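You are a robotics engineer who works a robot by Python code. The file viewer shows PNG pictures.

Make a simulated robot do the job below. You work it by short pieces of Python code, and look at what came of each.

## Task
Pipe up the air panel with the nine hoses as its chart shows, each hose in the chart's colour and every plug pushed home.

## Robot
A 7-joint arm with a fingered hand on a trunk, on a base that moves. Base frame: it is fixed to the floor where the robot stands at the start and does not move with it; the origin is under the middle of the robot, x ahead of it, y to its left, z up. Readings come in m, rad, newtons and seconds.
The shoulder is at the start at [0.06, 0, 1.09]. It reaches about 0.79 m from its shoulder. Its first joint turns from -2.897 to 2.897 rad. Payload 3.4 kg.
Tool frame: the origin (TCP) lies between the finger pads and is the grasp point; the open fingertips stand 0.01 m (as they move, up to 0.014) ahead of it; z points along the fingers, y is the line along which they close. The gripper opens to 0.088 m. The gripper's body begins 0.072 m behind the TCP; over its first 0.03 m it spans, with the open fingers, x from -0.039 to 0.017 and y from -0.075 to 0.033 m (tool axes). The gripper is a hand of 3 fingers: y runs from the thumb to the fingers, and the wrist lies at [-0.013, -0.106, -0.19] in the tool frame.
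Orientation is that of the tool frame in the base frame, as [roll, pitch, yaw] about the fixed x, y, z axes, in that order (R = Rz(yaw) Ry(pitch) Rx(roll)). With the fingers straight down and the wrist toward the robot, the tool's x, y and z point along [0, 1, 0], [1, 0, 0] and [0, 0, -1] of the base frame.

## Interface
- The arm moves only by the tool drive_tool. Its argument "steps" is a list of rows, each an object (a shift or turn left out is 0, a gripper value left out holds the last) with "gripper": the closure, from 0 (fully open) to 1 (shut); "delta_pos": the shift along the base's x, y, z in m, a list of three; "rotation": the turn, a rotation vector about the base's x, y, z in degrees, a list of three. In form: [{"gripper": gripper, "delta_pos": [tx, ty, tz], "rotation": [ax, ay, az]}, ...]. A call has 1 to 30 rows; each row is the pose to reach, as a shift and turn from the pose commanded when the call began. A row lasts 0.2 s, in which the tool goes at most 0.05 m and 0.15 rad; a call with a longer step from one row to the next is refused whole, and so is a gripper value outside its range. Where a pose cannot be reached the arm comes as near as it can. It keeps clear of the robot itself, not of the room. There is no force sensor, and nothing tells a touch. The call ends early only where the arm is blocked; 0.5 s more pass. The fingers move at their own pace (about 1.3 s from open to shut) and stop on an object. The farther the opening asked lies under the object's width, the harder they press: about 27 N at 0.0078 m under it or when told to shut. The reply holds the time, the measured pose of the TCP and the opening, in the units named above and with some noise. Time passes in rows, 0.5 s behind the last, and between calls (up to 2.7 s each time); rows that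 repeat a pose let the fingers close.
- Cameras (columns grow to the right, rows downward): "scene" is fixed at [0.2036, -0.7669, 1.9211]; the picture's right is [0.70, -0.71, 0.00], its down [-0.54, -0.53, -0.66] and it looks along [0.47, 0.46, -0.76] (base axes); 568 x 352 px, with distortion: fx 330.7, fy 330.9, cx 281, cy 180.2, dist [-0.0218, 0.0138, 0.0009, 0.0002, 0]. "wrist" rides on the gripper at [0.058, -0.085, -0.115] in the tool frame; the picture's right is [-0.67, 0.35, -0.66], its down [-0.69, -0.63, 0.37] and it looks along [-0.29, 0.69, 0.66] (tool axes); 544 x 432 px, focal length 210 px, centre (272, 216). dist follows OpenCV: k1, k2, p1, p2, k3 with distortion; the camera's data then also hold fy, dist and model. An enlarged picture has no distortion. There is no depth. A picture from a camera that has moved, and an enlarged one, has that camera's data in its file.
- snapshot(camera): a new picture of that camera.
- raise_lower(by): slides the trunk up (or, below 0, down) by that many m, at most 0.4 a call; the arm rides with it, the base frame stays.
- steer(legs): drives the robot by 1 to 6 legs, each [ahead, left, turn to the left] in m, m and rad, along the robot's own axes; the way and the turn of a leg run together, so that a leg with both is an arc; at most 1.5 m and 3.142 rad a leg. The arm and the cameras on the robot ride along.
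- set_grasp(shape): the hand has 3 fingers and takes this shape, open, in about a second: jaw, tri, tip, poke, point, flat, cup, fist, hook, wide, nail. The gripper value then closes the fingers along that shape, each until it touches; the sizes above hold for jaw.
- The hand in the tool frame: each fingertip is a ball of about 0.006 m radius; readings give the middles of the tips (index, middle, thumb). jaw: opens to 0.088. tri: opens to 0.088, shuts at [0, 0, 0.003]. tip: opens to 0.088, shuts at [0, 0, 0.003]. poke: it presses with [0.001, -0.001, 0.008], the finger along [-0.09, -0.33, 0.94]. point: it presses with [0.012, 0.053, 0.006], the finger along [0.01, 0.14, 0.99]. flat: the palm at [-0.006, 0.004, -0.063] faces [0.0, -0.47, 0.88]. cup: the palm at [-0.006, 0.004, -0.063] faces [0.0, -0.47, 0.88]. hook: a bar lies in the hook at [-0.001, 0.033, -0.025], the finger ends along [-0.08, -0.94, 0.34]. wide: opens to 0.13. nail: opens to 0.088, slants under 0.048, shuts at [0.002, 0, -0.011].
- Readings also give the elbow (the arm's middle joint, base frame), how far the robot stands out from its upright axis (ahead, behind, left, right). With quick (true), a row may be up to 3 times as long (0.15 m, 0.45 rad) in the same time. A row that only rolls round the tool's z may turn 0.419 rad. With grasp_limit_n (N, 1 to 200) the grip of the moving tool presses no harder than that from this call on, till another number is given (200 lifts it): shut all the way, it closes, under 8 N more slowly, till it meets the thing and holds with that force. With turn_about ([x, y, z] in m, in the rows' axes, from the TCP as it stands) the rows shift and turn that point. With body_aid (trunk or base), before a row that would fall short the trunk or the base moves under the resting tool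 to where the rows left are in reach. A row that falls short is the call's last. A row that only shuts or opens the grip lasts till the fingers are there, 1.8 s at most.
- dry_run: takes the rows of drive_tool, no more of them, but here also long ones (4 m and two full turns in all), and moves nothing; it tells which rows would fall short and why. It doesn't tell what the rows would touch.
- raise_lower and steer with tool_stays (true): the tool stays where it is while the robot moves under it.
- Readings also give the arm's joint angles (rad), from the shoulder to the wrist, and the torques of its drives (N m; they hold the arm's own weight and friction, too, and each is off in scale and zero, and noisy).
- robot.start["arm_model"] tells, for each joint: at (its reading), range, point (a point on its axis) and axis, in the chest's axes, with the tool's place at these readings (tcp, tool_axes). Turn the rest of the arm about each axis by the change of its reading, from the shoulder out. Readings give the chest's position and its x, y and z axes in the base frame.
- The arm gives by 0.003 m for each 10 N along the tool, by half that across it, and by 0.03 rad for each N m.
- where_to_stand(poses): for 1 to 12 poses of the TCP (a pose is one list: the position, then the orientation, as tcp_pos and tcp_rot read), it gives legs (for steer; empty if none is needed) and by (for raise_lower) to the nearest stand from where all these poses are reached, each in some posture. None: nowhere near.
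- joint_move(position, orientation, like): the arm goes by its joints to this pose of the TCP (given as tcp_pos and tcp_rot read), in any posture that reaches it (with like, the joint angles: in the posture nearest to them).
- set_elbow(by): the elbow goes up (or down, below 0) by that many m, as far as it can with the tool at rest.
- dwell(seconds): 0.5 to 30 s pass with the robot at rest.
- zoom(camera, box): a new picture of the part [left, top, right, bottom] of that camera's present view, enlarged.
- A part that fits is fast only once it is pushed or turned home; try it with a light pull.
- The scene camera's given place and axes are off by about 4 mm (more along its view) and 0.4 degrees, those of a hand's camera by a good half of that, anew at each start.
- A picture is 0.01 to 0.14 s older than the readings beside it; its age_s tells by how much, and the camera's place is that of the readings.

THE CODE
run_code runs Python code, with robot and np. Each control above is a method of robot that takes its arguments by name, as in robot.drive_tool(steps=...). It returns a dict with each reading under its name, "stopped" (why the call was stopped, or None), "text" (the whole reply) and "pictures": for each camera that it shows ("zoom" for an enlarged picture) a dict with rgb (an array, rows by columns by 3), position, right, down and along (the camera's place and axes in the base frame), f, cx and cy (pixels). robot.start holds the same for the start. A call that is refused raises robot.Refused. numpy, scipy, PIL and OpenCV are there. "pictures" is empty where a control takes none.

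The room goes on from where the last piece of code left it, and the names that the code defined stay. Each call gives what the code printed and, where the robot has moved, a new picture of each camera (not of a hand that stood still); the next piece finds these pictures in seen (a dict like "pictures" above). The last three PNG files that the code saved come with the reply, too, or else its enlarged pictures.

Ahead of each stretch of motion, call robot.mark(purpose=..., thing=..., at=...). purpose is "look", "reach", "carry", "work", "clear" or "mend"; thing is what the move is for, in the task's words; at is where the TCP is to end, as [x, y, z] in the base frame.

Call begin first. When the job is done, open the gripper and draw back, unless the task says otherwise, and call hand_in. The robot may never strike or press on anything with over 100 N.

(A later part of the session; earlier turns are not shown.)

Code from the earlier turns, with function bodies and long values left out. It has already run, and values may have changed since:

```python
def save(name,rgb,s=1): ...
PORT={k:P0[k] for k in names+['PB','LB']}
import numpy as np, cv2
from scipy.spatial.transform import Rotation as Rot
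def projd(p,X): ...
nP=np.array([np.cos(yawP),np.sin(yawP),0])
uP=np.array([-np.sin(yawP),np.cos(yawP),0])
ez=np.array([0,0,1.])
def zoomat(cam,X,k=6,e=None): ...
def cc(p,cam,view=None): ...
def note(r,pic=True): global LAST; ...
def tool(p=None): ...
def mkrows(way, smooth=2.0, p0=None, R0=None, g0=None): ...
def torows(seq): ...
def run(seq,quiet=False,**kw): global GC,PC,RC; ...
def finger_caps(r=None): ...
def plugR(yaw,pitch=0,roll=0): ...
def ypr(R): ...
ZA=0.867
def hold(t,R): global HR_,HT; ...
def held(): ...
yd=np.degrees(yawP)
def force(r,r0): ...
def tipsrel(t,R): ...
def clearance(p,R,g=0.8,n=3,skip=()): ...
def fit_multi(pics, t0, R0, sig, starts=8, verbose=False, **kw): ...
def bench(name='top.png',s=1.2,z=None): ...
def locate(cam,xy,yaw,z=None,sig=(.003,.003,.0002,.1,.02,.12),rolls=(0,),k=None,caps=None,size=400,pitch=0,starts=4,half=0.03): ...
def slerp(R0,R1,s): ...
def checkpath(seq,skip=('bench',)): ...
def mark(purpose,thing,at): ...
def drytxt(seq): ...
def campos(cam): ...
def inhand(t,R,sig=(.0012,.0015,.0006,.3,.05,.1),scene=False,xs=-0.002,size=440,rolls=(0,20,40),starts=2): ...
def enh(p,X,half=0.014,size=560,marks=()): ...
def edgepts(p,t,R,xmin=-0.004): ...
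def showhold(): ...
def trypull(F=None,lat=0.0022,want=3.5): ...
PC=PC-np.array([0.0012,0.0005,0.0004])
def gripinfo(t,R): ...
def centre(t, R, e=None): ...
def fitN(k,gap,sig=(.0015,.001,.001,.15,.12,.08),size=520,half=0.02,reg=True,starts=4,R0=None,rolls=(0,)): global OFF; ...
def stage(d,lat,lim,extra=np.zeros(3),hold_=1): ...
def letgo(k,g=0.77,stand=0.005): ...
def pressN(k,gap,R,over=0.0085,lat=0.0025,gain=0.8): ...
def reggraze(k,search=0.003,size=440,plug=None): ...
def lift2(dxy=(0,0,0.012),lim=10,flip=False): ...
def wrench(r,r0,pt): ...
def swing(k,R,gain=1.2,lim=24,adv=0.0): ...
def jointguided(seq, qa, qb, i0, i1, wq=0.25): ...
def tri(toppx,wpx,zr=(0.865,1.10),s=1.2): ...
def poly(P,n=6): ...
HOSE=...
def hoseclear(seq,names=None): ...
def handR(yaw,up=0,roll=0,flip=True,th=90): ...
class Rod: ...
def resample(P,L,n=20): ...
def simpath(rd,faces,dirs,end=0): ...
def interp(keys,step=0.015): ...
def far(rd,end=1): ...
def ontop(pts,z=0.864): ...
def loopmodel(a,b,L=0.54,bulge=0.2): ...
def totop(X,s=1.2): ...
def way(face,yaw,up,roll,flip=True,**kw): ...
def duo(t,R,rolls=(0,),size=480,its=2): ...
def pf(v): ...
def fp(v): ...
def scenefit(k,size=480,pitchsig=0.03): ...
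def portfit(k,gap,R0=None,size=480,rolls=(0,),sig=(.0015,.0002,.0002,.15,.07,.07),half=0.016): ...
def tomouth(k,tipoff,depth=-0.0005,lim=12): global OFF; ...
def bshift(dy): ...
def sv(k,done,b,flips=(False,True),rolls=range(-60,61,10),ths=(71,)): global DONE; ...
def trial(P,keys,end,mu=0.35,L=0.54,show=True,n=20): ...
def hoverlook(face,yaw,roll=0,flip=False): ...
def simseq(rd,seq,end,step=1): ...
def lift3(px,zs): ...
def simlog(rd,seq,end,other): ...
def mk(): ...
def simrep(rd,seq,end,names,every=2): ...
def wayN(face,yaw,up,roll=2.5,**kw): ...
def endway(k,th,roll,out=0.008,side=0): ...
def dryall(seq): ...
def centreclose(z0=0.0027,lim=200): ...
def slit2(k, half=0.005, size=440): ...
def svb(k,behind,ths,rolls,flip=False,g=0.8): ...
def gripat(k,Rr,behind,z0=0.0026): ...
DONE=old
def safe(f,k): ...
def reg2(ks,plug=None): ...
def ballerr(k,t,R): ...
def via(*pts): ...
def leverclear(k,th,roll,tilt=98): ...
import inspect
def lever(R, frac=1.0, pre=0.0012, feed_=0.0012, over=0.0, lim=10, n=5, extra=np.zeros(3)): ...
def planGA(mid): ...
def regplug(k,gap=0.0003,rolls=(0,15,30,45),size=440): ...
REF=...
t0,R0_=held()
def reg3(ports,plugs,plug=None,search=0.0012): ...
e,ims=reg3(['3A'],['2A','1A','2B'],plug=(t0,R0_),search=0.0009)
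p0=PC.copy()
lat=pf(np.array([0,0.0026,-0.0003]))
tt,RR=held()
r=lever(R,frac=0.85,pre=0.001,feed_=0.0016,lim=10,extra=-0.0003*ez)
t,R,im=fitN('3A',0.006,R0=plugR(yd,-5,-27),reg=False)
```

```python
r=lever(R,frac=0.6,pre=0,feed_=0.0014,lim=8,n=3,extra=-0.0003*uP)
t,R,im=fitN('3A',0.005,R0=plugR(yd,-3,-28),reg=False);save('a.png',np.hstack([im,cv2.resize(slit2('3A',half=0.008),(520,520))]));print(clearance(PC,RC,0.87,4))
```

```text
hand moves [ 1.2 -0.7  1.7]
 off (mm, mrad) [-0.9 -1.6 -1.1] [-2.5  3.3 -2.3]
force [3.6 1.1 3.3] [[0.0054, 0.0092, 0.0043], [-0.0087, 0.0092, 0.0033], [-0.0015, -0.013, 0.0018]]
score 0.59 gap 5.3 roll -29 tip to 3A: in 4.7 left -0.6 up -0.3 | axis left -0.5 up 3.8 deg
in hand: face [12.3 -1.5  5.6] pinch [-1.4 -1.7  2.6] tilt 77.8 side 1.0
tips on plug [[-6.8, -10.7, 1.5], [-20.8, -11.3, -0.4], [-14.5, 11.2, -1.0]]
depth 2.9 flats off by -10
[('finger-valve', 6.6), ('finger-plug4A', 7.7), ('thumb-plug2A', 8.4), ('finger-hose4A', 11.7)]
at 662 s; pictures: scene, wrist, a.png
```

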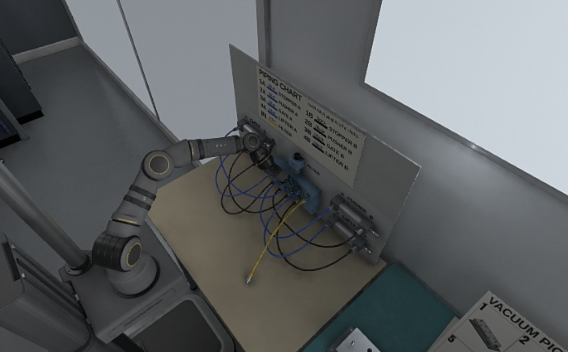

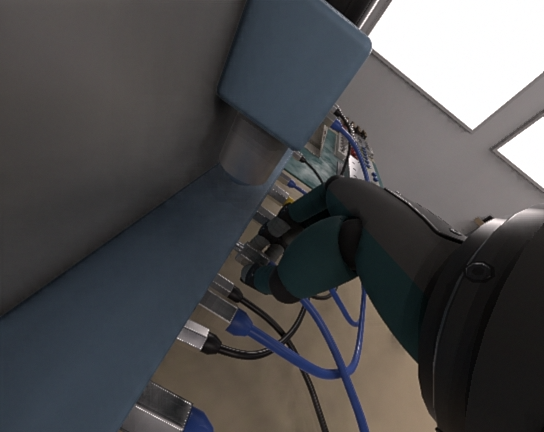

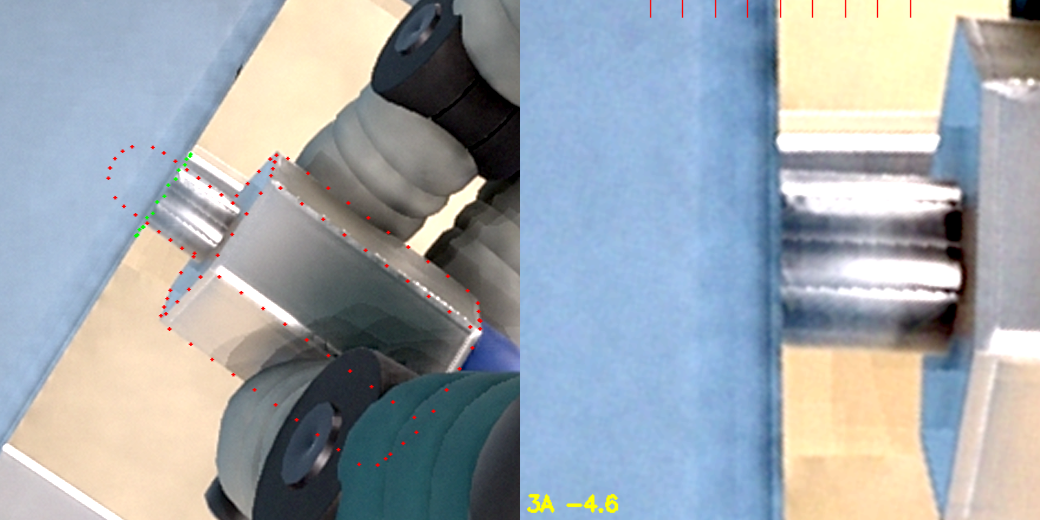

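```python
r=stage(0.0062,0.0006,24,extra=-0.0004*ez)
t,R,im=fitN('3A',0.003,R0=plugR(yd,-1,-30),reg=False);save('a.png',np.hstack([im,cv2.resize(slit2('3A',half=0.008),(520,520))]));print(clearance(tool()[0],RC,0.87,5))
```

```text
off (mm, mrad) [-4.6 -2.4  0.8] [-1.4  6.5 -5. ]
force [10.4  1.9  2.3] [[0.0054, 0.0092, 0.0043], [-0.0095, 0.0094, 0.0026], [-0.0019, -0.0112, 0.0019]]
score 0.56 gap 4.4 roll -32 tip to 3A: in 5.6 left -1.4 up -0.2 | axis left 1.7 up 2.2 deg
in hand: face [10.5 -1.1  6.1] pinch [-3.2 -0.7  3. ] tilt 76.9 side -1.6
tips on plug [[-5.6, -9.9, 2.3], [-20.5, -10.0, 0.5], [-12.7, 10.5, -0.4]]
depth 3.7 flats off by -8
[('finger-valve', 4.8), ('finger-plug4A', 5.5), ('finger-hose4A', 9.9), ('thumb-valve', 10.2), ('thumb-plug2A', 10.6)]
at 663 s; pictures: scene, wrist, a.png
```

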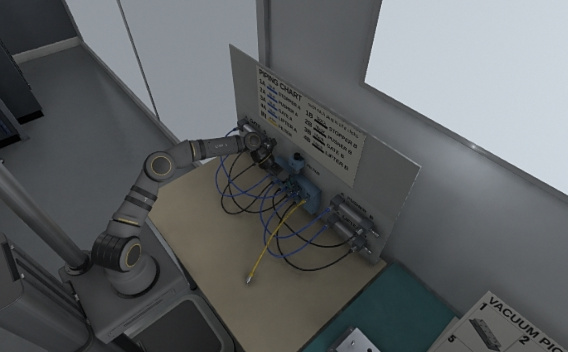

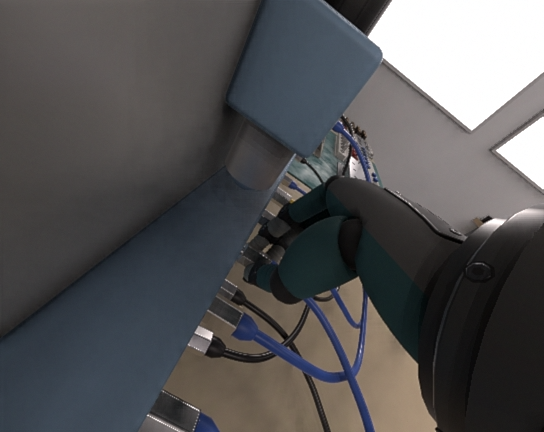

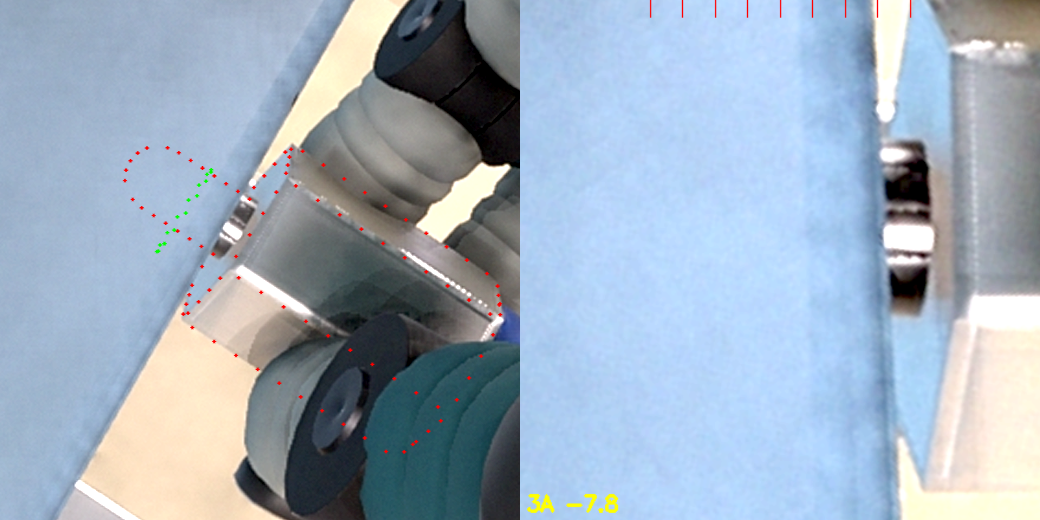

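```python
r=stage(0.0072,0.0008,200,extra=-0.0003*ez)
t,R,im=fitN('3A',0.001,R0=plugR(yd,0,-33),reg=False);save('a.png',np.hstack([im,cv2.resize(slit2('3A',half=0.008),(520,520))]));print(clearance(tool()[0],RC,0.87,5))
```

```text
off (mm, mrad) [-5.  -2.8  1.1] [-3.4  8.3 -4.9]
force [15.1  1.2  0.8] [[0.003, 0.0095, 0.0027], [-0.0106, 0.0077, 0.0028], [-0.0019, -0.0112, 0.0019]]
score 0.53 gap 4.3 roll -30 tip to 3A: in 5.6 left -2.4 up -3.0 | axis left -3.8 up -7.2 deg
in hand: face [ 3.7 -0.8  5.4] pinch [-9.2 -1.4 -0.1] tilt 66.8 side 2.4
tips on plug [[-1.3, -9.9, 3.9], [-13.8, -9.5, -1.7], [-6.9, 10.1, -0.7]]
depth 3.8 flats off by -10
[('finger-valve', -2.0), ('thumb-valve', 3.3), ('cam-plate', 4.2), ('finger-plug4A', 5.8), ('thumb-plug2A', 10.2)]
at 664 s; pictures: scene, wrist, a.png
```

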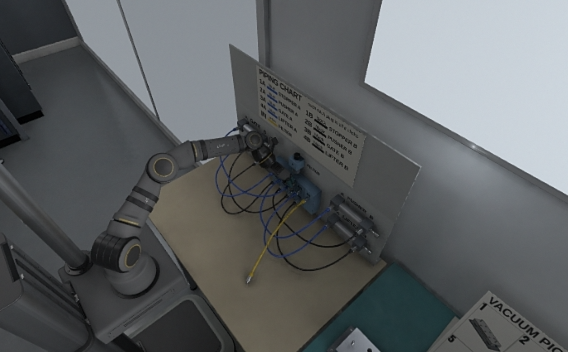

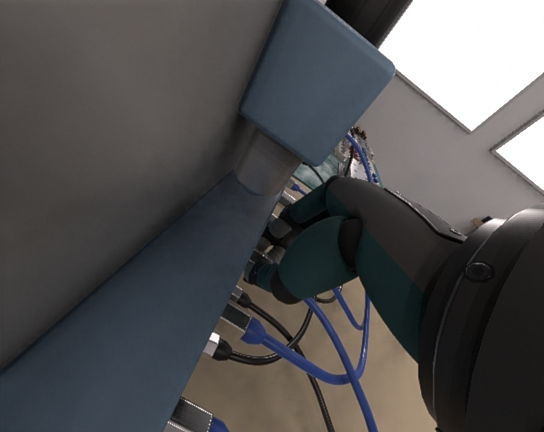

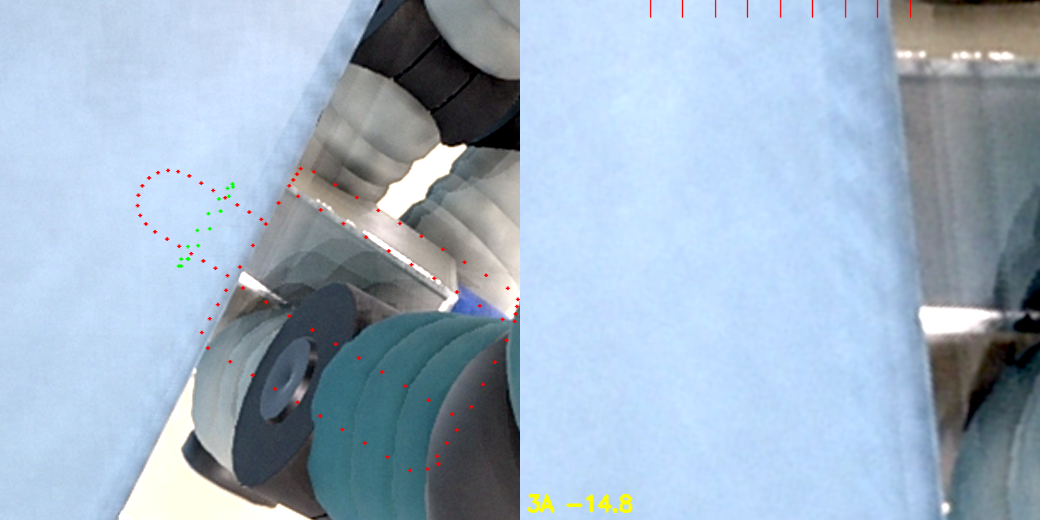

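```python
ims=[]
for k in ['3A','2A']:
    X=PORT[k];pw=cc(zoomat('wrist',X-0.015*nP,5 if k=='3A' else 4),'wrist');Rk=plugR(yd,0,-33 if k=='3A' else 47)
    ims.append(enh(pw,X-0.015*nP,0.014,600,marks=[(edgepts(pw,X-0.0002*nP,Rk,-0.021),(255,0,0))]))
save('a.png',np.hstack(ims))
```

```text
(k, gap=0.0003, size=500, roll=None)
at 664 s; pictures: a.png
```

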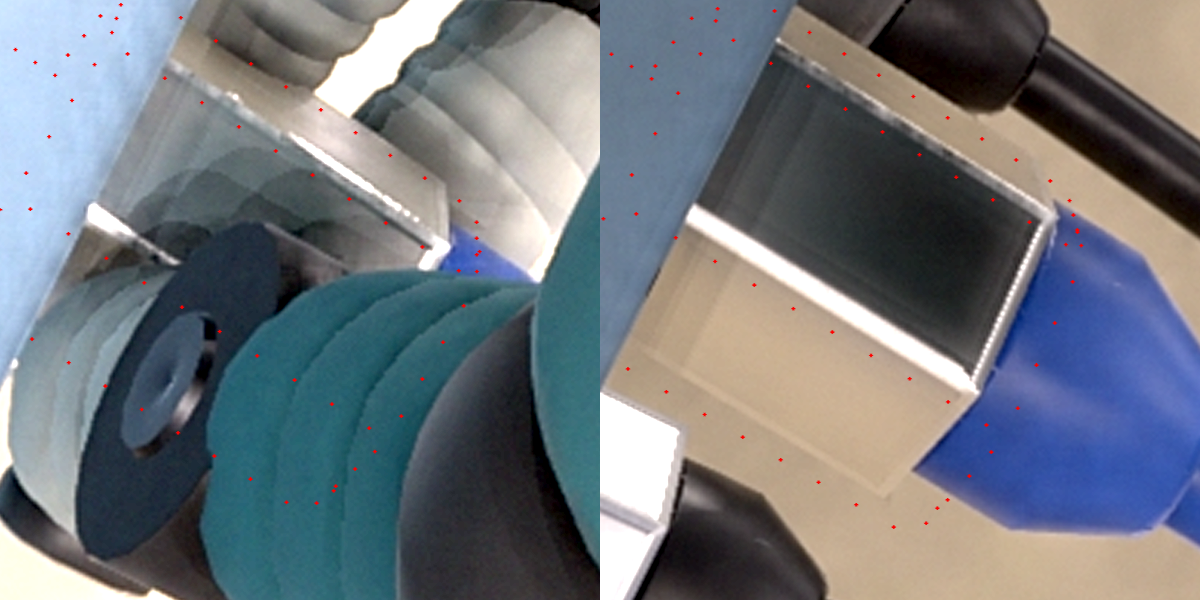

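```python
hold(PORT['3A']+0.001*nP,plugR(yd,0,-33))
r=trypull(lat=0.0018,want=4.5)
ims=[]
for k in ['3A','2A']:
    X=PORT[k];pw=cc(zoomat('wrist',X-0.015*nP,5 if k=='3A' else 4),'wrist');Rk=plugR(yd,0,-33 if k=='3A' else 47)
    ims.append(enh(pw,X-0.015*nP,0.014,600,marks=[(edgepts(pw,X-0.0002*nP,Rk,-0.021),(255,0,0))]))
save('a.png',np.hstack(ims))
```

```text
off (mm, mrad) [ 2.  -1.3 -0.7] [-2.3 -1.2  0.7]
pull [-1.7 -0.5  0.6]
at 665 s; pictures: scene, wrist, a.png
```

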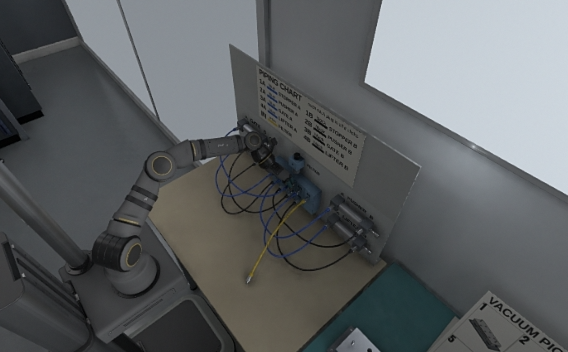

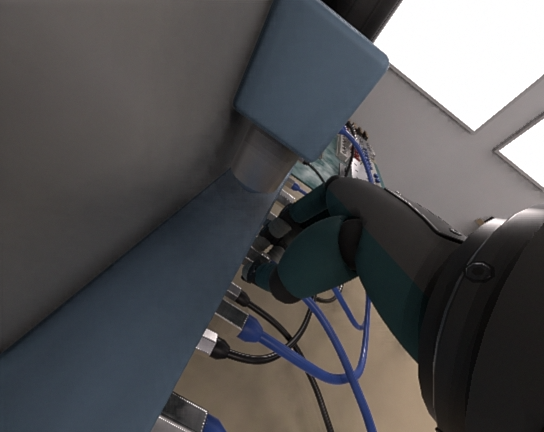

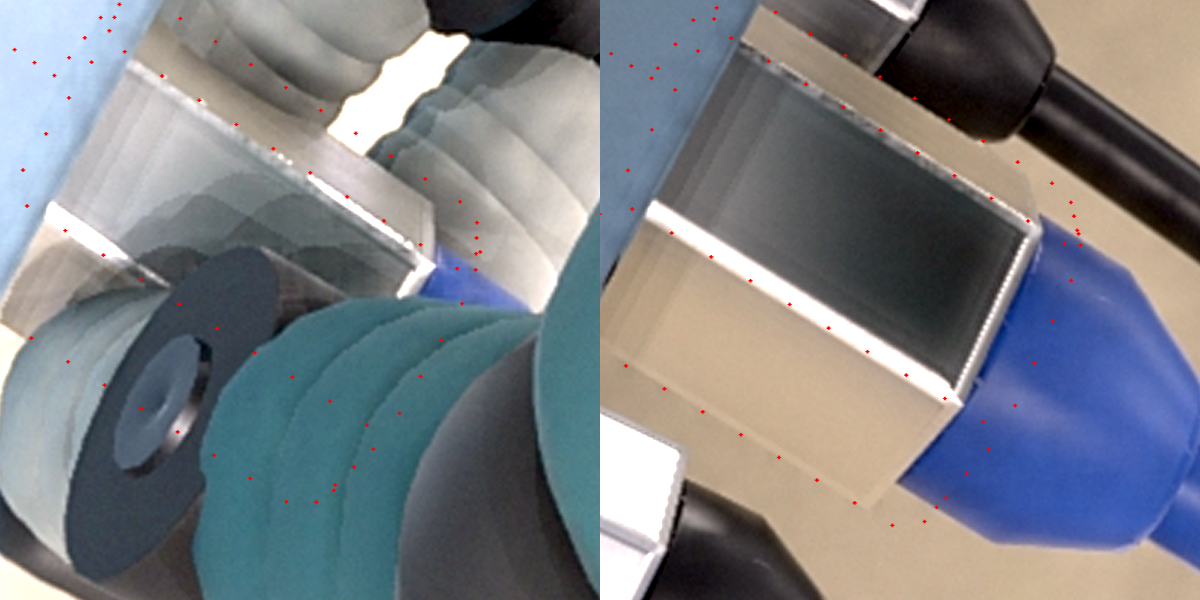

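```python
print(clearance(PC+0.0015*nP,RC,0.8,4))
r=letgo('3A',g=0.8,stand=0.002);OFF=np.zeros(3);print(r['opening'],clearance(PC,RC,0.8,4))
save('a.png',np.hstack([slit2(k) for k in ['3A','2A','4A']]));save('b.png',np.hstack([slit2(k) for k in ['2B','3B','4B']]))
```

```text
[('finger-valve', 0.4), ('finger-plug4A', 4.2), ('thumb-plug2A', 5.6), ('thumb-valve', 5.8)]
 off (mm, mrad) [ 1.5 -1.7 -1.6] [-2.   0.5 -0.3]
0.0177 [('thumb-plug2A', 9.1), ('finger-plug4A', 12.3), ('thumb-hose2A', 14.8), ('finger-valve', 15.2)]
at 666 s; pictures: scene, wrist, a.png, b.png
```

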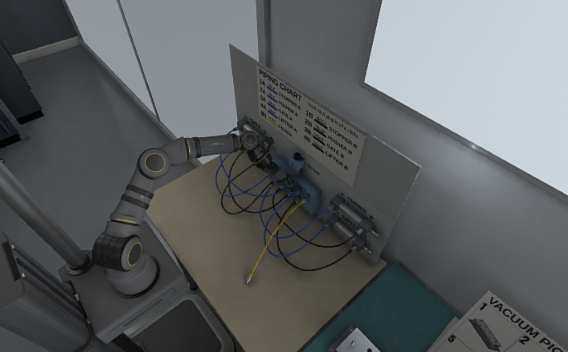

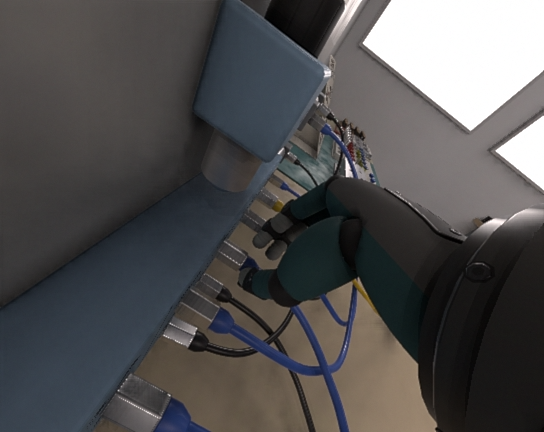

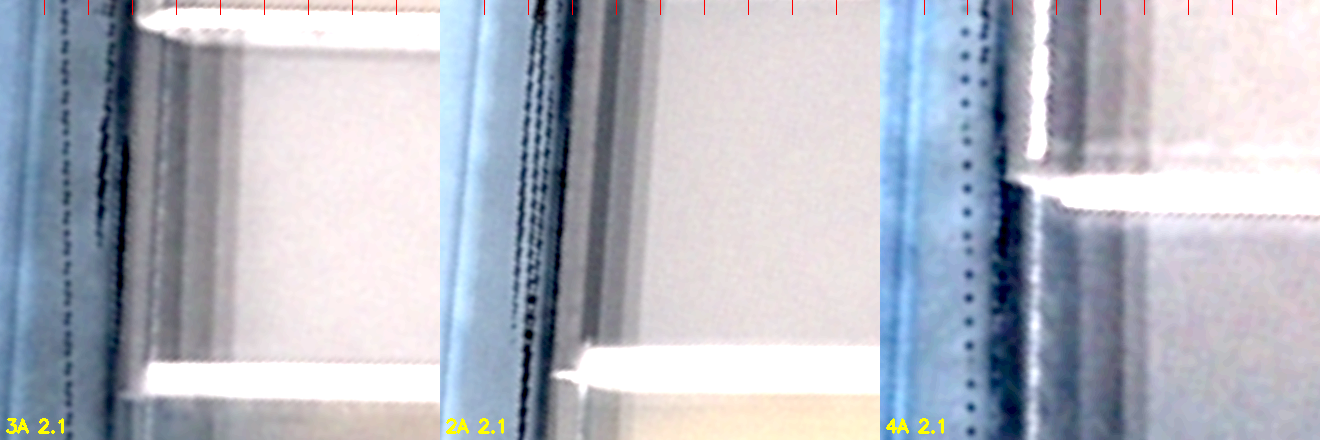

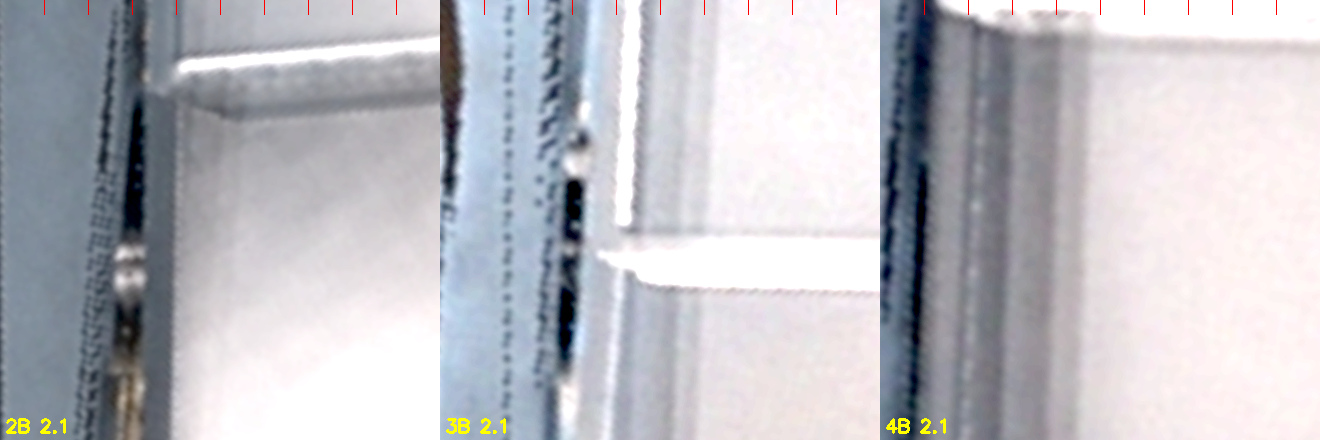

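```python
DONE.append('3A')
def plugpic(k,z=None,half=0.016,size=640,back=0.010):
    X=PORT[k]-back*nP;p=cc(zoomat('wrist',X,6 if z is None else z),'wrist');uv=projd(p,X);a=projd(p,X-0.001*nP)-uv;s=np.linalg.norm(a);a/=s;kk=size/2/(half*1e3*s);b=np.array([-a[1],a[0]])
    A=np.stack([a,b])*kk;M=np.c_[A,np.array([size/2,size/2])-A@uv];im=cv2.warpAffine(np.ascontiguousarray(p['rgb']),M,(size,size),flags=cv2.INTER_CUBIC).astype(np.float32)
    lo,hi=np.percentile(im,[0.5,97]);im=(np.clip((im-lo)/max(hi-lo,1),0,1)**0.7*255).astype(np.uint8)
    d=X-p['position'];d/=np.linalg.norm(d);w=np.cross(d,nP);w/=np.linalg.norm(w)
    for o in (-0.009,-0.003,0.003,0.009):
        P=np.array([PORT[k]+o*w-f*nP for f in np.linspace(0,0.024,13)]);q=projd(p,P)@A.T+M[:,2]
        for x,y in q: cv2.circle(im,(int(x),int(y)),1,(255,0,0),-1)
    cv2.putText(im,k,(5,size-8),0,0.6,(255,255,0),2);return im
save('a.png',np.vstack([np.hstack([plugpic(k) for k in ['2B','3B']]),np.hstack([plugpic(k,z=5) for k in ['2A','3A']])]))
for k in ['2B','3B','2A','3A']:
    X=PORT[k]-0.0005*nP;pw=cc(zoomat('wrist',X-0.010*nP,5),'wrist');R=plugR(yd,0,0);t=X.copy()
    for it in range(2):
        t,R,sc=fit_multi([pw],t,R,np.array((.0012,.0012,.0012,.3,.05,.05))*(1 if it==0 else 0.4),starts=4 if it==0 else 2,caps=finger_caps(),xmin=[-1],N=260,mask=lambda P:P[:,0]<0.0001,rolls=np.radians((0,15,30,45) if it==0 else (0,)),piv=-0.010)
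    print(k,'%.2f'%sc,(fp(t-PORT[k])*1e3).round(1),ypr(R))
```

```text
2B 0.64 [ 1.7 -0.5 -1.7] [-0.8  0.1 33.4]
3B 0.69 [ 1.9  0.  -0.9] [-5.7 -1.7 -1.8]
2A 0.62 [ 2.1  0.1 -1. ] [-5.  -1.3 47.5]
3A 0.64 [ 2.1  0.1 -1. ] [-4.8 -2.  29.1]
at 666 s; pictures: a.png
```

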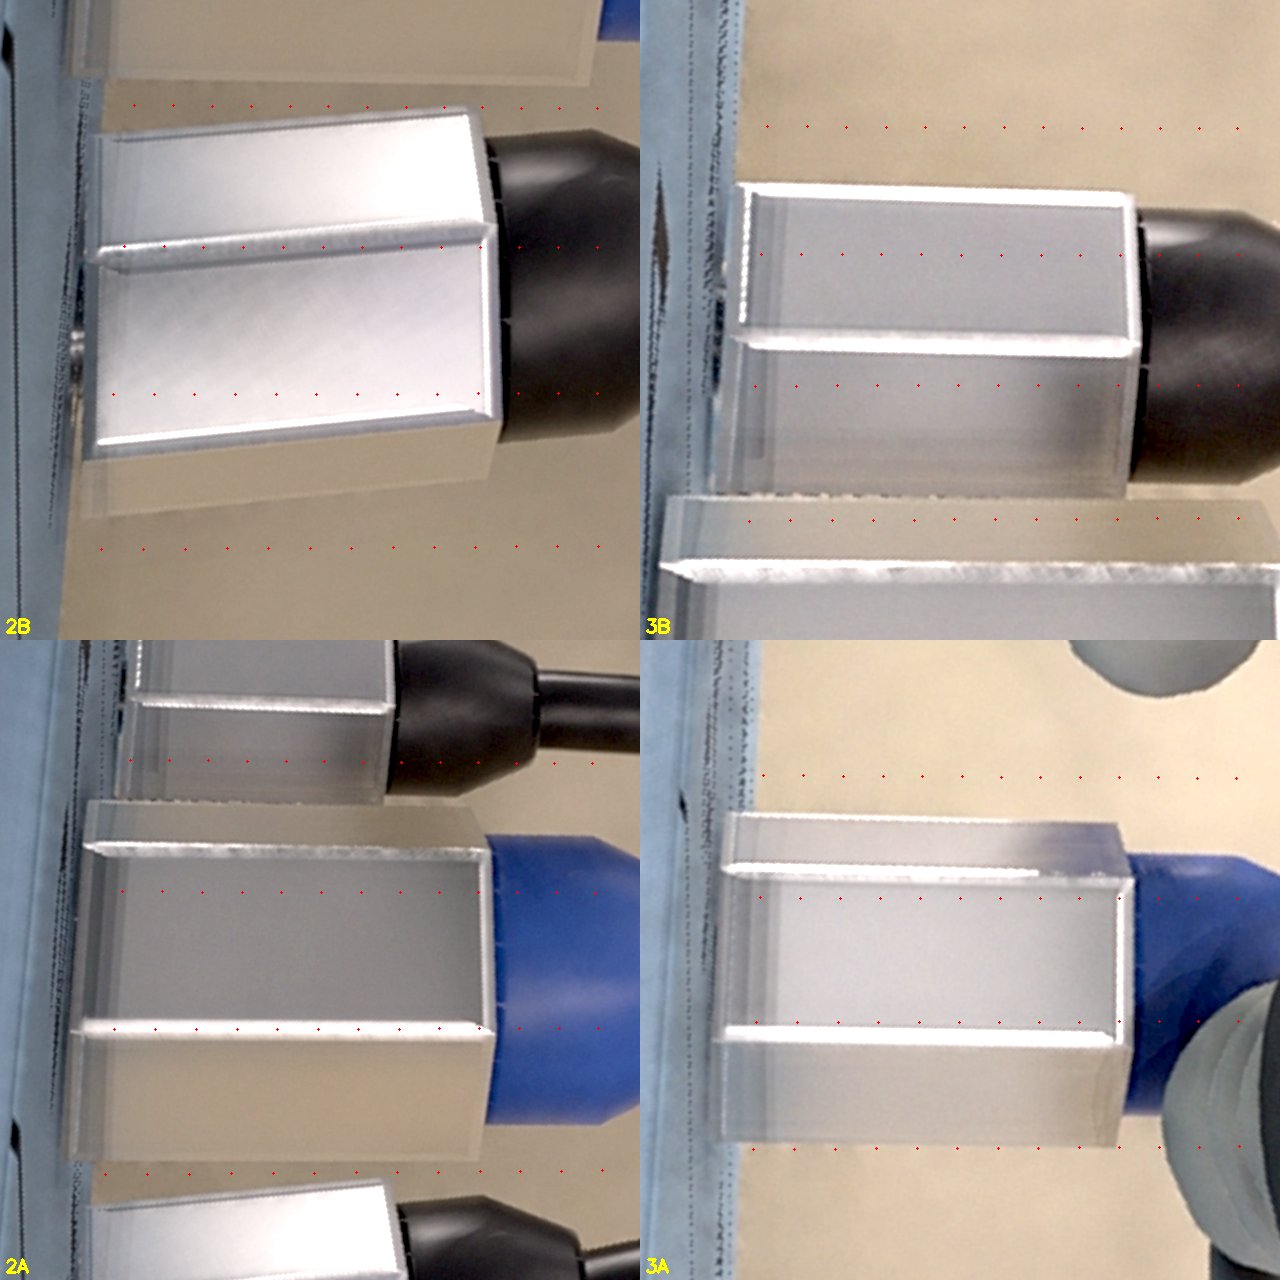

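```python
H=loopmodel('GA','3A');H=poly(H,3);H[:,2]+=0.02*np.sin(np.linspace(0,np.pi,len(H)));HOSE['B4']=H
t,R,im=locate('scene',np.array([0.474,-0.361]),-160,rolls=(0,20,40));print(t,ypr(R));save('a.png',im);bench('top.png')
faceY=t.copy();yawY=ypr(R)[0];rlY=ypr(R)[2]
import dis
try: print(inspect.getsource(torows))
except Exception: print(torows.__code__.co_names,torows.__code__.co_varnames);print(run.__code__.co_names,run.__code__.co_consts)
for th in (62,66,70):
    for roll in (-40,-20,0,20): leverclear('F',th,roll,tilt=95)
```

```text
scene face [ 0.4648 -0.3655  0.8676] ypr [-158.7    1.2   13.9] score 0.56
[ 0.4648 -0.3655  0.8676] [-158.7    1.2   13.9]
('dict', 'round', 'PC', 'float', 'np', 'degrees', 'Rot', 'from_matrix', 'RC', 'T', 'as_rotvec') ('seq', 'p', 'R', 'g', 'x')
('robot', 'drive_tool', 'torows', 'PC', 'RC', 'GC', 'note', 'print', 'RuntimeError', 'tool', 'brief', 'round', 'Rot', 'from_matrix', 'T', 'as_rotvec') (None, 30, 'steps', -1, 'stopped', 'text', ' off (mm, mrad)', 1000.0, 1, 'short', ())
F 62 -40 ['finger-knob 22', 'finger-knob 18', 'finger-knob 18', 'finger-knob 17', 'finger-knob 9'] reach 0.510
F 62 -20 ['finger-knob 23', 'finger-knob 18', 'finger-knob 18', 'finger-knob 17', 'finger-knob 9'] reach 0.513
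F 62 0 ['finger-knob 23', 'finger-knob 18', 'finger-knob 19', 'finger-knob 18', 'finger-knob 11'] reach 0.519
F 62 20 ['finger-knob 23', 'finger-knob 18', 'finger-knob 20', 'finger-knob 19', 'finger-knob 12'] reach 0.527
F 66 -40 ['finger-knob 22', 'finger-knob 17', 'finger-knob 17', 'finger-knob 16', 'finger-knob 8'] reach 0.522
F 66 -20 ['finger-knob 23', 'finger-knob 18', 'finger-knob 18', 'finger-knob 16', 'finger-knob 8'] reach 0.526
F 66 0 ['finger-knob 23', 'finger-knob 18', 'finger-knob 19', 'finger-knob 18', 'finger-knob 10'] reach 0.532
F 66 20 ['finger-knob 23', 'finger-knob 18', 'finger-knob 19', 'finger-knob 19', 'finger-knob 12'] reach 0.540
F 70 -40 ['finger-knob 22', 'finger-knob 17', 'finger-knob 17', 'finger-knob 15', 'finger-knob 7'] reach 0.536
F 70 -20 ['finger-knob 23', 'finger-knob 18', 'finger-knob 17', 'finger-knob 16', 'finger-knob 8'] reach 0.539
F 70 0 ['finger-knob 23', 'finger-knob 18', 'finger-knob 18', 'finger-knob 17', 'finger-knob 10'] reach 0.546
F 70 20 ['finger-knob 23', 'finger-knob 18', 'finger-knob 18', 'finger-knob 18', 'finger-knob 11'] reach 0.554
at 666 s; pictures: a.png, top.png
```

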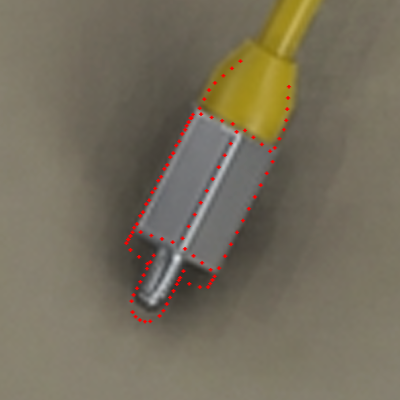

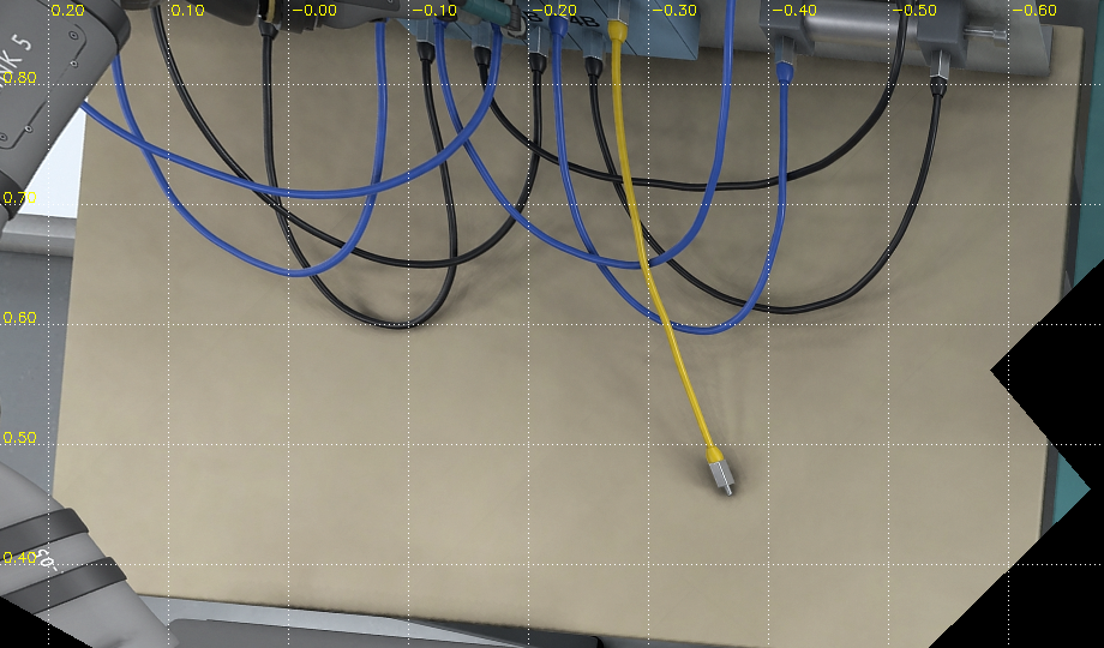

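```python
ims=[]
for pit,z in ((0,ZA),(12,0.868),(22,0.8685),(32,0.870)):
    t,R,im=locate('scene',np.array([0.474,-0.361]),-160,z=z,pitch=pit,sig=(0.004,0.004,0.0002,0.1,0.01,0.2),rolls=(0,20,40),size=330);ims.append(im)
save('a.png',np.hstack(ims))
ps=cc(zoomat('scene',np.array([0.5,-0.36,0.88]),6),'scene');save('b.png',enh(ps,np.array([0.5,-0.36,0.88]),half=0.07,size=800))
```

```text
scene face [ 0.4647 -0.3655  0.8676] ypr [-158.7    0.3   13.6] score 0.56
scene face [ 0.4663 -0.3643  0.8662] ypr [-161.6   12.6   12.7] score 0.59
scene face [ 0.4668 -0.3638  0.8654] ypr [-165.6   21.9   11.9] score 0.66
scene face [ 0.468  -0.3637  0.8659] ypr [-167.8   31.6   11.2] score 0.70
at 666 s; pictures: a.png, b.png
```

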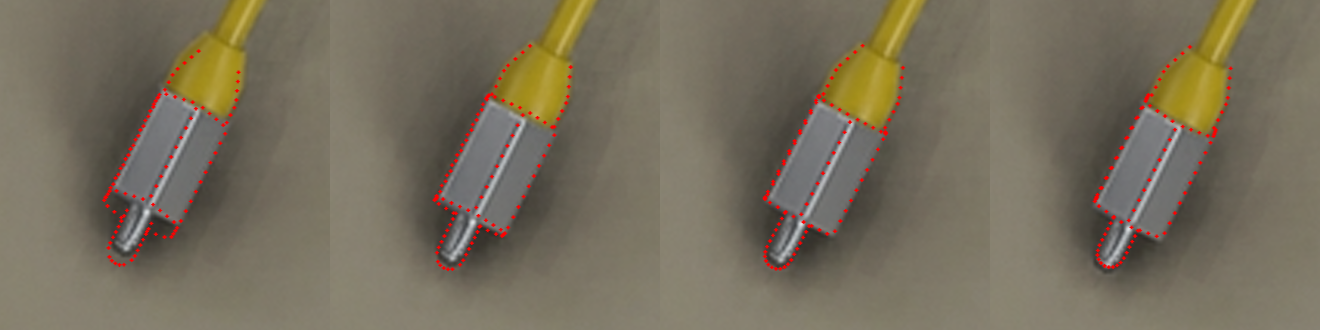

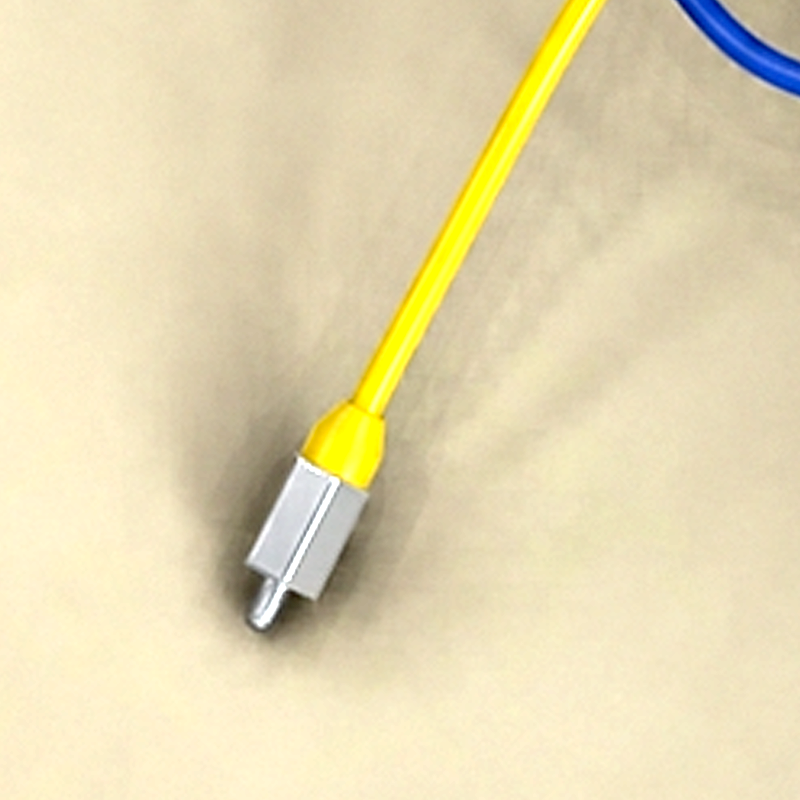

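```python
def torows(seq):
    rows=[];prev=np.zeros(3)
    for p,R,g in seq:
        v=Rot.from_matrix(R@RC.T).as_rotvec();a=np.linalg.norm(v)
        if a>1e-6:
            v2=v/a*(a-2*np.pi)
            if np.linalg.norm(v2-prev)<np.linalg.norm(v-prev) and a>2.0: v=v2
        prev=v;rows.append(dict(gripper=round(float(g),4),delta_pos=[round(float(x),5) for x in p-PC],rotation=[round(float(x),3) for x in np.degrees(v)]))
    return rows
faceY=np.array([0.4665,-0.3645,0.8672]);yawY=193.0;pitY=28
def graspY(face,yaw,pit,tilt=84,behind=0.0145,z0=0.0022,roll=2.5):
    Rg=handR(yaw,-pit+(90-tilt),roll,False);a=plugR(yaw,pit,0)[:,0];c=face-behind*a
    return c-Rg@np.array([0,-0.0005,z0]),Rg,a
pg,Rg,a=graspY(faceY,yawY,pitY);print(pg,a,Rg.round(2),np.degrees(np.arccos(a@Rg[:,2])))
for T in ([0.005,0.016,0.003],[-0.009,0.016,0.003],[0,-0.017,0.003]): print((pg+Rg@np.array(T)).round(4))
HOSE['Y']=poly([PORT['IN']-0.03*nP,[0.72,-0.328,0.975],[0.63,-0.338,0.955],[0.55,-0.348,0.91],faceY-0.035*a],6)
hv=pg-0.035*Rg[:,2]
W=[dict(p=PC-0.02*nP+0.025*ez,R=RC,v=0.022,g=0.78),dict(p=np.array([0.69,-0.245,1.06]),R=handR(25,10,0,False),v=0.04,w=0.13),dict(p=np.array([0.60,-0.275,1.05]),R=handR(85,0,0,False),v=0.04,w=0.14),dict(p=np.array([0.51,-0.32,1.0]),R=handR(145,-10,0,False),v=0.04,w=0.14),dict(p=hv-0.025*Rg[:,2],R=slerp(handR(145,-10,0,False),Rg,0.88),v=0.03,w=0.14),dict(p=hv,R=Rg,v=0.015,w=0.08,g=0.76)]
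seq=mkrows(W);print(len(seq),dryall(seq+[(pg,Rg,0.76)]),hoseclear(seq),hoseclear(seq[3:]));checkpath(seq)
```

```text
[ 0.478  -0.3612  0.876 ] [-0.8603 -0.1986 -0.4695] [[-0.9  -0.21  0.37]
 [-0.21  0.98  0.04]
 [-0.37 -0.04 -0.93]] 84.00573160719905
[ 0.4713 -0.3465  0.8707]
[ 0.484  -0.3436  0.876 ]
[ 0.4827 -0.3777  0.8739]
30 every row is in reach (0.0127, 0, 'thumb', 'B3') (0.0399, 26, 'finger', 'Y')
30 rows; least clearance (0, ('thumb-plug2A', 12.4)) every row is in reach
at 666 s; pictures: scene, wrist
```

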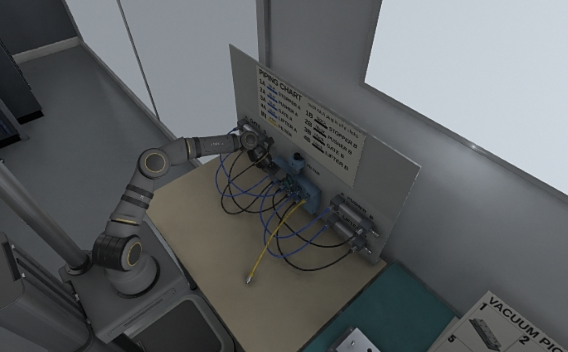

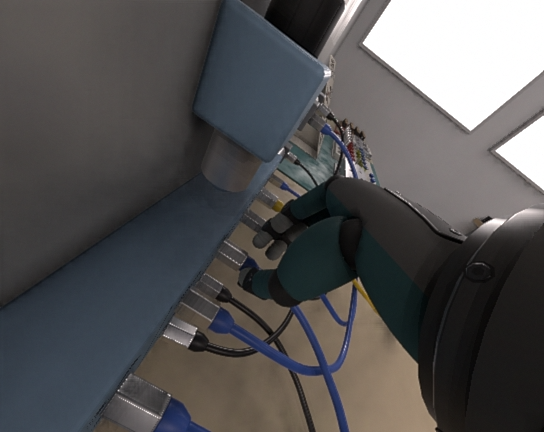

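```python
mark('reach','free plug of the yellow hose',pg)
r=run(seq,grasp_limit_n=200,quiet=True);print(r['stopped'],r['joint angles'])
R0=plugR(yawY,pitY,11);tt=faceY.copy()
pw=cc(zoomat('wrist',faceY-0.008*a,4.5),'wrist');ps=cc(zoomat('scene',faceY-0.008*a,6),'scene')
t,R,sc=fit_multi([pw],tt,R0,np.array((.002,.002,.0004,.15,.08,.08)),starts=4,caps=finger_caps(),xmin=[-1],N=240,rolls=np.radians((0,)),piv=0.0)
print('wrist',sc,t,ypr(R),(t-faceY)*1e3,(tool()[0]-PC)*1e3,(np.array(LAST['tcp_pos'])-PC)*1e3)
save('a.png',np.hstack([enh(pw,faceY-0.008*a,0.025,520,marks=[(edgepts(pw,t,R,-0.021),(255,0,0))]),enh(ps,faceY-0.008*a,0.025,520,marks=[(edgepts(ps,t,R,-0.021),(255,0,0))])]))
```

```text
off (mm, mrad) [-1.  -1.  -0.4] [-0.1 -3.5 -3. ]
None [1.347, 0.618, 0.492, 1.813, 0.264, 1.248, -3.019]
wrist 0.6187310807572427 [ 0.4671 -0.3648  0.8673] [-169.6   34.9    6.2] [ 0.5875 -0.343   0.0504] [-1.0381 -1.0114 -0.3985] [-0.1399 -2.8178  0.3545]
at 673 s; pictures: scene, wrist, a.png
```

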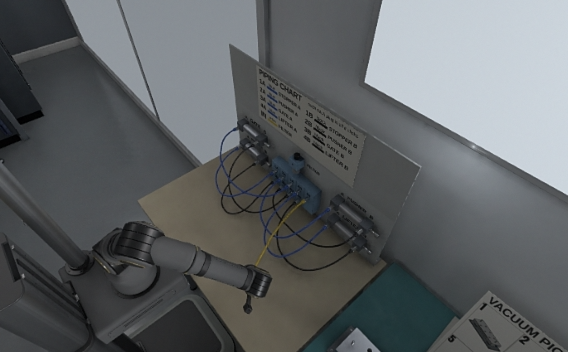

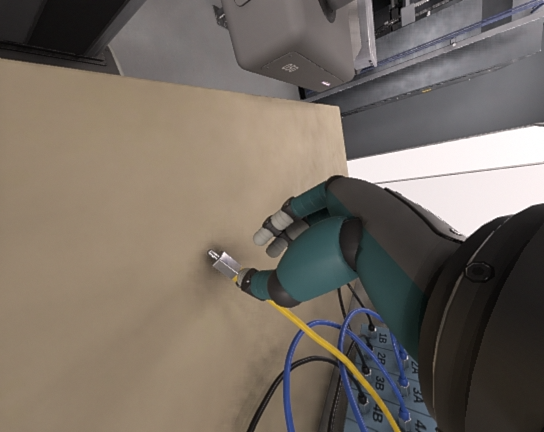

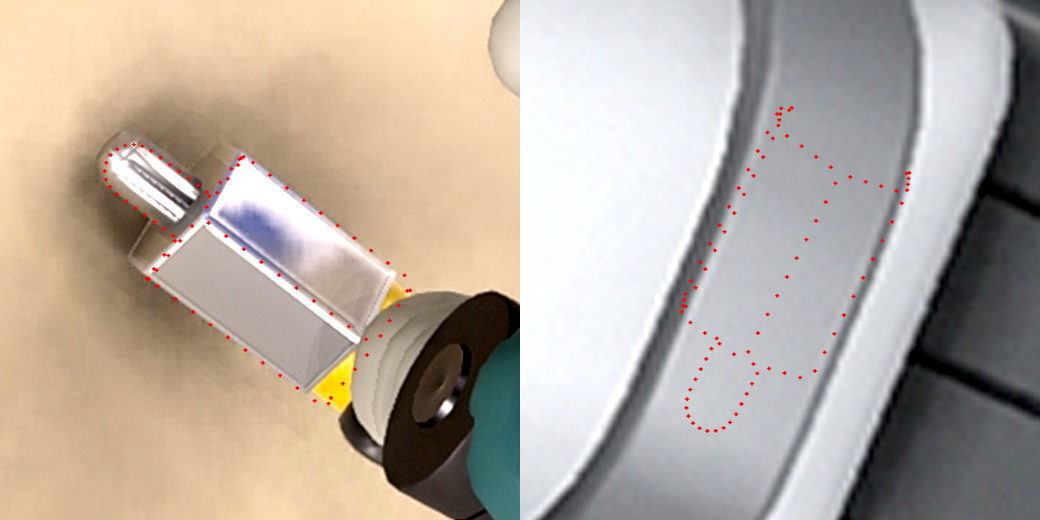

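```python
ims=[];res=[]
for pit in (15,22,28):
    t,R,sc=fit_multi([pw],faceY.copy(),plugR(yawY+2,pit,11),np.array((.002,.002,.0003,.12,.04,.06)),starts=5,caps=finger_caps(),xmin=[-1],N=260,rolls=np.radians((0,)),piv=0.0)
    t,R,sc=fit_multi([pw],t,R,np.array((.001,.001,.0001,.05,.02,.03)),starts=2,caps=finger_caps(),xmin=[-1],N=260,rolls=np.radians((0,)),piv=0.0)
    print(pit,'%.3f'%sc,t,ypr(R));res.append((sc,t,R));ims.append(enh(pw,faceY-0.008*a,0.022,440,marks=[(edgepts(pw,t,R,-0.021),(255,0,0))]))
save('a.png',np.hstack(ims))
```

```text
15 0.594 [ 0.4656 -0.3654  0.8669] [-162.3   19.5    9.9]
22 0.593 [ 0.4657 -0.3653  0.8668] [-162.3   19.7    9.5]
28 0.613 [ 0.4671 -0.3649  0.8673] [-169.    33.9    6.5]
at 673 s; pictures: a.png
```

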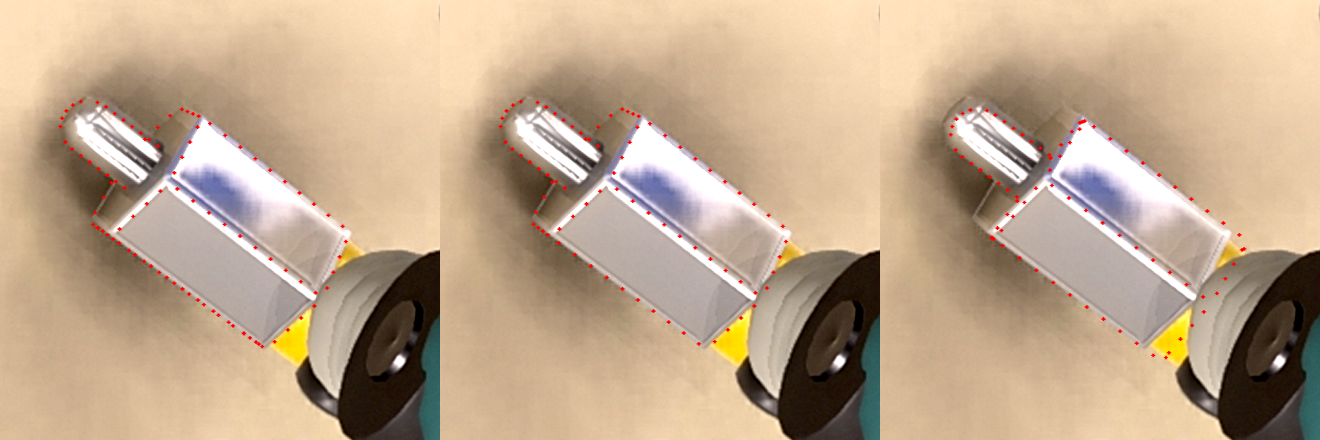

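```python
t=res[0][1].copy();cp=pw['position'];d=t-cp;t=cp+d*(0.8678-cp[2])/d[2]
t,R,sc=fit_multi([pw],t,res[0][2],np.array((.001,.001,.00003,.05,.02,.03)),starts=2,caps=finger_caps(),xmin=[-1],N=260,rolls=np.radians((0,)),piv=0.0);print(sc,t,ypr(R))
faceY=t.copy();y_,p_,r_=ypr(R);RY=R.copy()
pg,Rg,a=graspY(faceY,y_,p_,tilt=87,behind=0.0145,z0=0.002,roll=15)
bias=tool()[0]-PC;bias[2]=0;pg=pg-0.9*bias
for T in ([0.005,0.016,0.003],[-0.009,0.016,0.003],[0,-0.017,0.003]): print((pg+Rg@np.array(T)).round(4))
seq=mkrows([dict(p=pg-0.018*Rg[:,2],R=Rg,v=0.015,w=0.08),dict(p=pg,v=0.007)],1.3,g0=0.76);print(len(seq),drytxt(seq))
```

```text
0.575237958826037 [ 0.465  -0.3659  0.8678] [-162.4   19.3    9. ]
[ 0.4711 -0.3469  0.8661]
[ 0.4839 -0.3429  0.8701]
[ 0.483  -0.3766  0.8757]
7 every row is in reach
at 673 s; pictures: scene, wrist
```

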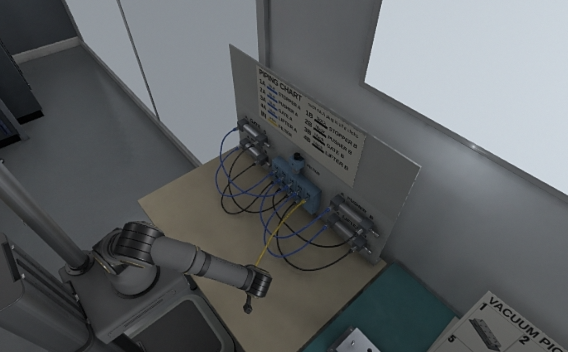

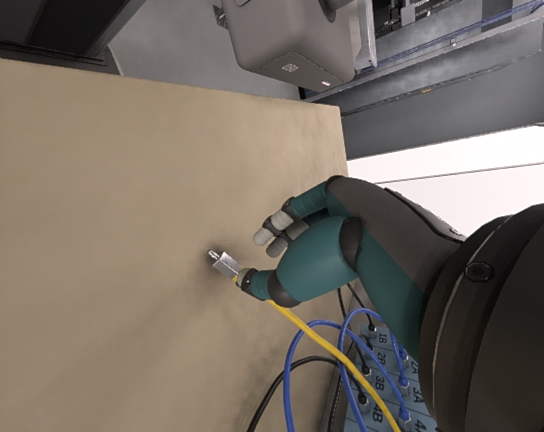

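```python
r=run(seq+[(pg,Rg,1.0)],grasp_limit_n=10,quiet=True);print(r['stopped'],r['opening'],r['fingertips'],r['joint angles'])
t,R,im=inhand(faceY,RY,rolls=(0,-15,15),size=440);t,s=centre(t,R,np.zeros(3));hold(t,R);showhold();tipsrel(t,R);gripinfo(t,R);save('a.png',im[:,:440])
```

```text
off (mm, mrad) [-1.2 -0.2  0.6] [ 0.2  2.2 -0.1]
None 0.0138 [[0.0053, 0.0109, 0.003], [-0.0098, 0.0103, 0.0022], [0.0008, -0.0125, 0.0015]] [1.349, 0.613, 0.607, 1.934, 0.07, 0.955, -2.855]
score 0.56 [ 0.4651 -0.3643  0.8678] [-164.5   17.7   -5.7]
in hand: face [14.   0.6  3.2] pinch [0.  0.1 3. ] tilt 89.1 side 2.3
in hand: face [14.3  0.   2.4] pinch [ 0.3 -0.5  2.1] tilt 89.1 side 2.3
tips on plug [[-8.6, -10.7, -3.5], [-23.7, -10.8, -3.0], [-14.0, 11.4, 3.6]]
depth 2.1 flats off by -10
at 676 s; pictures: scene, wrist, a.png
```

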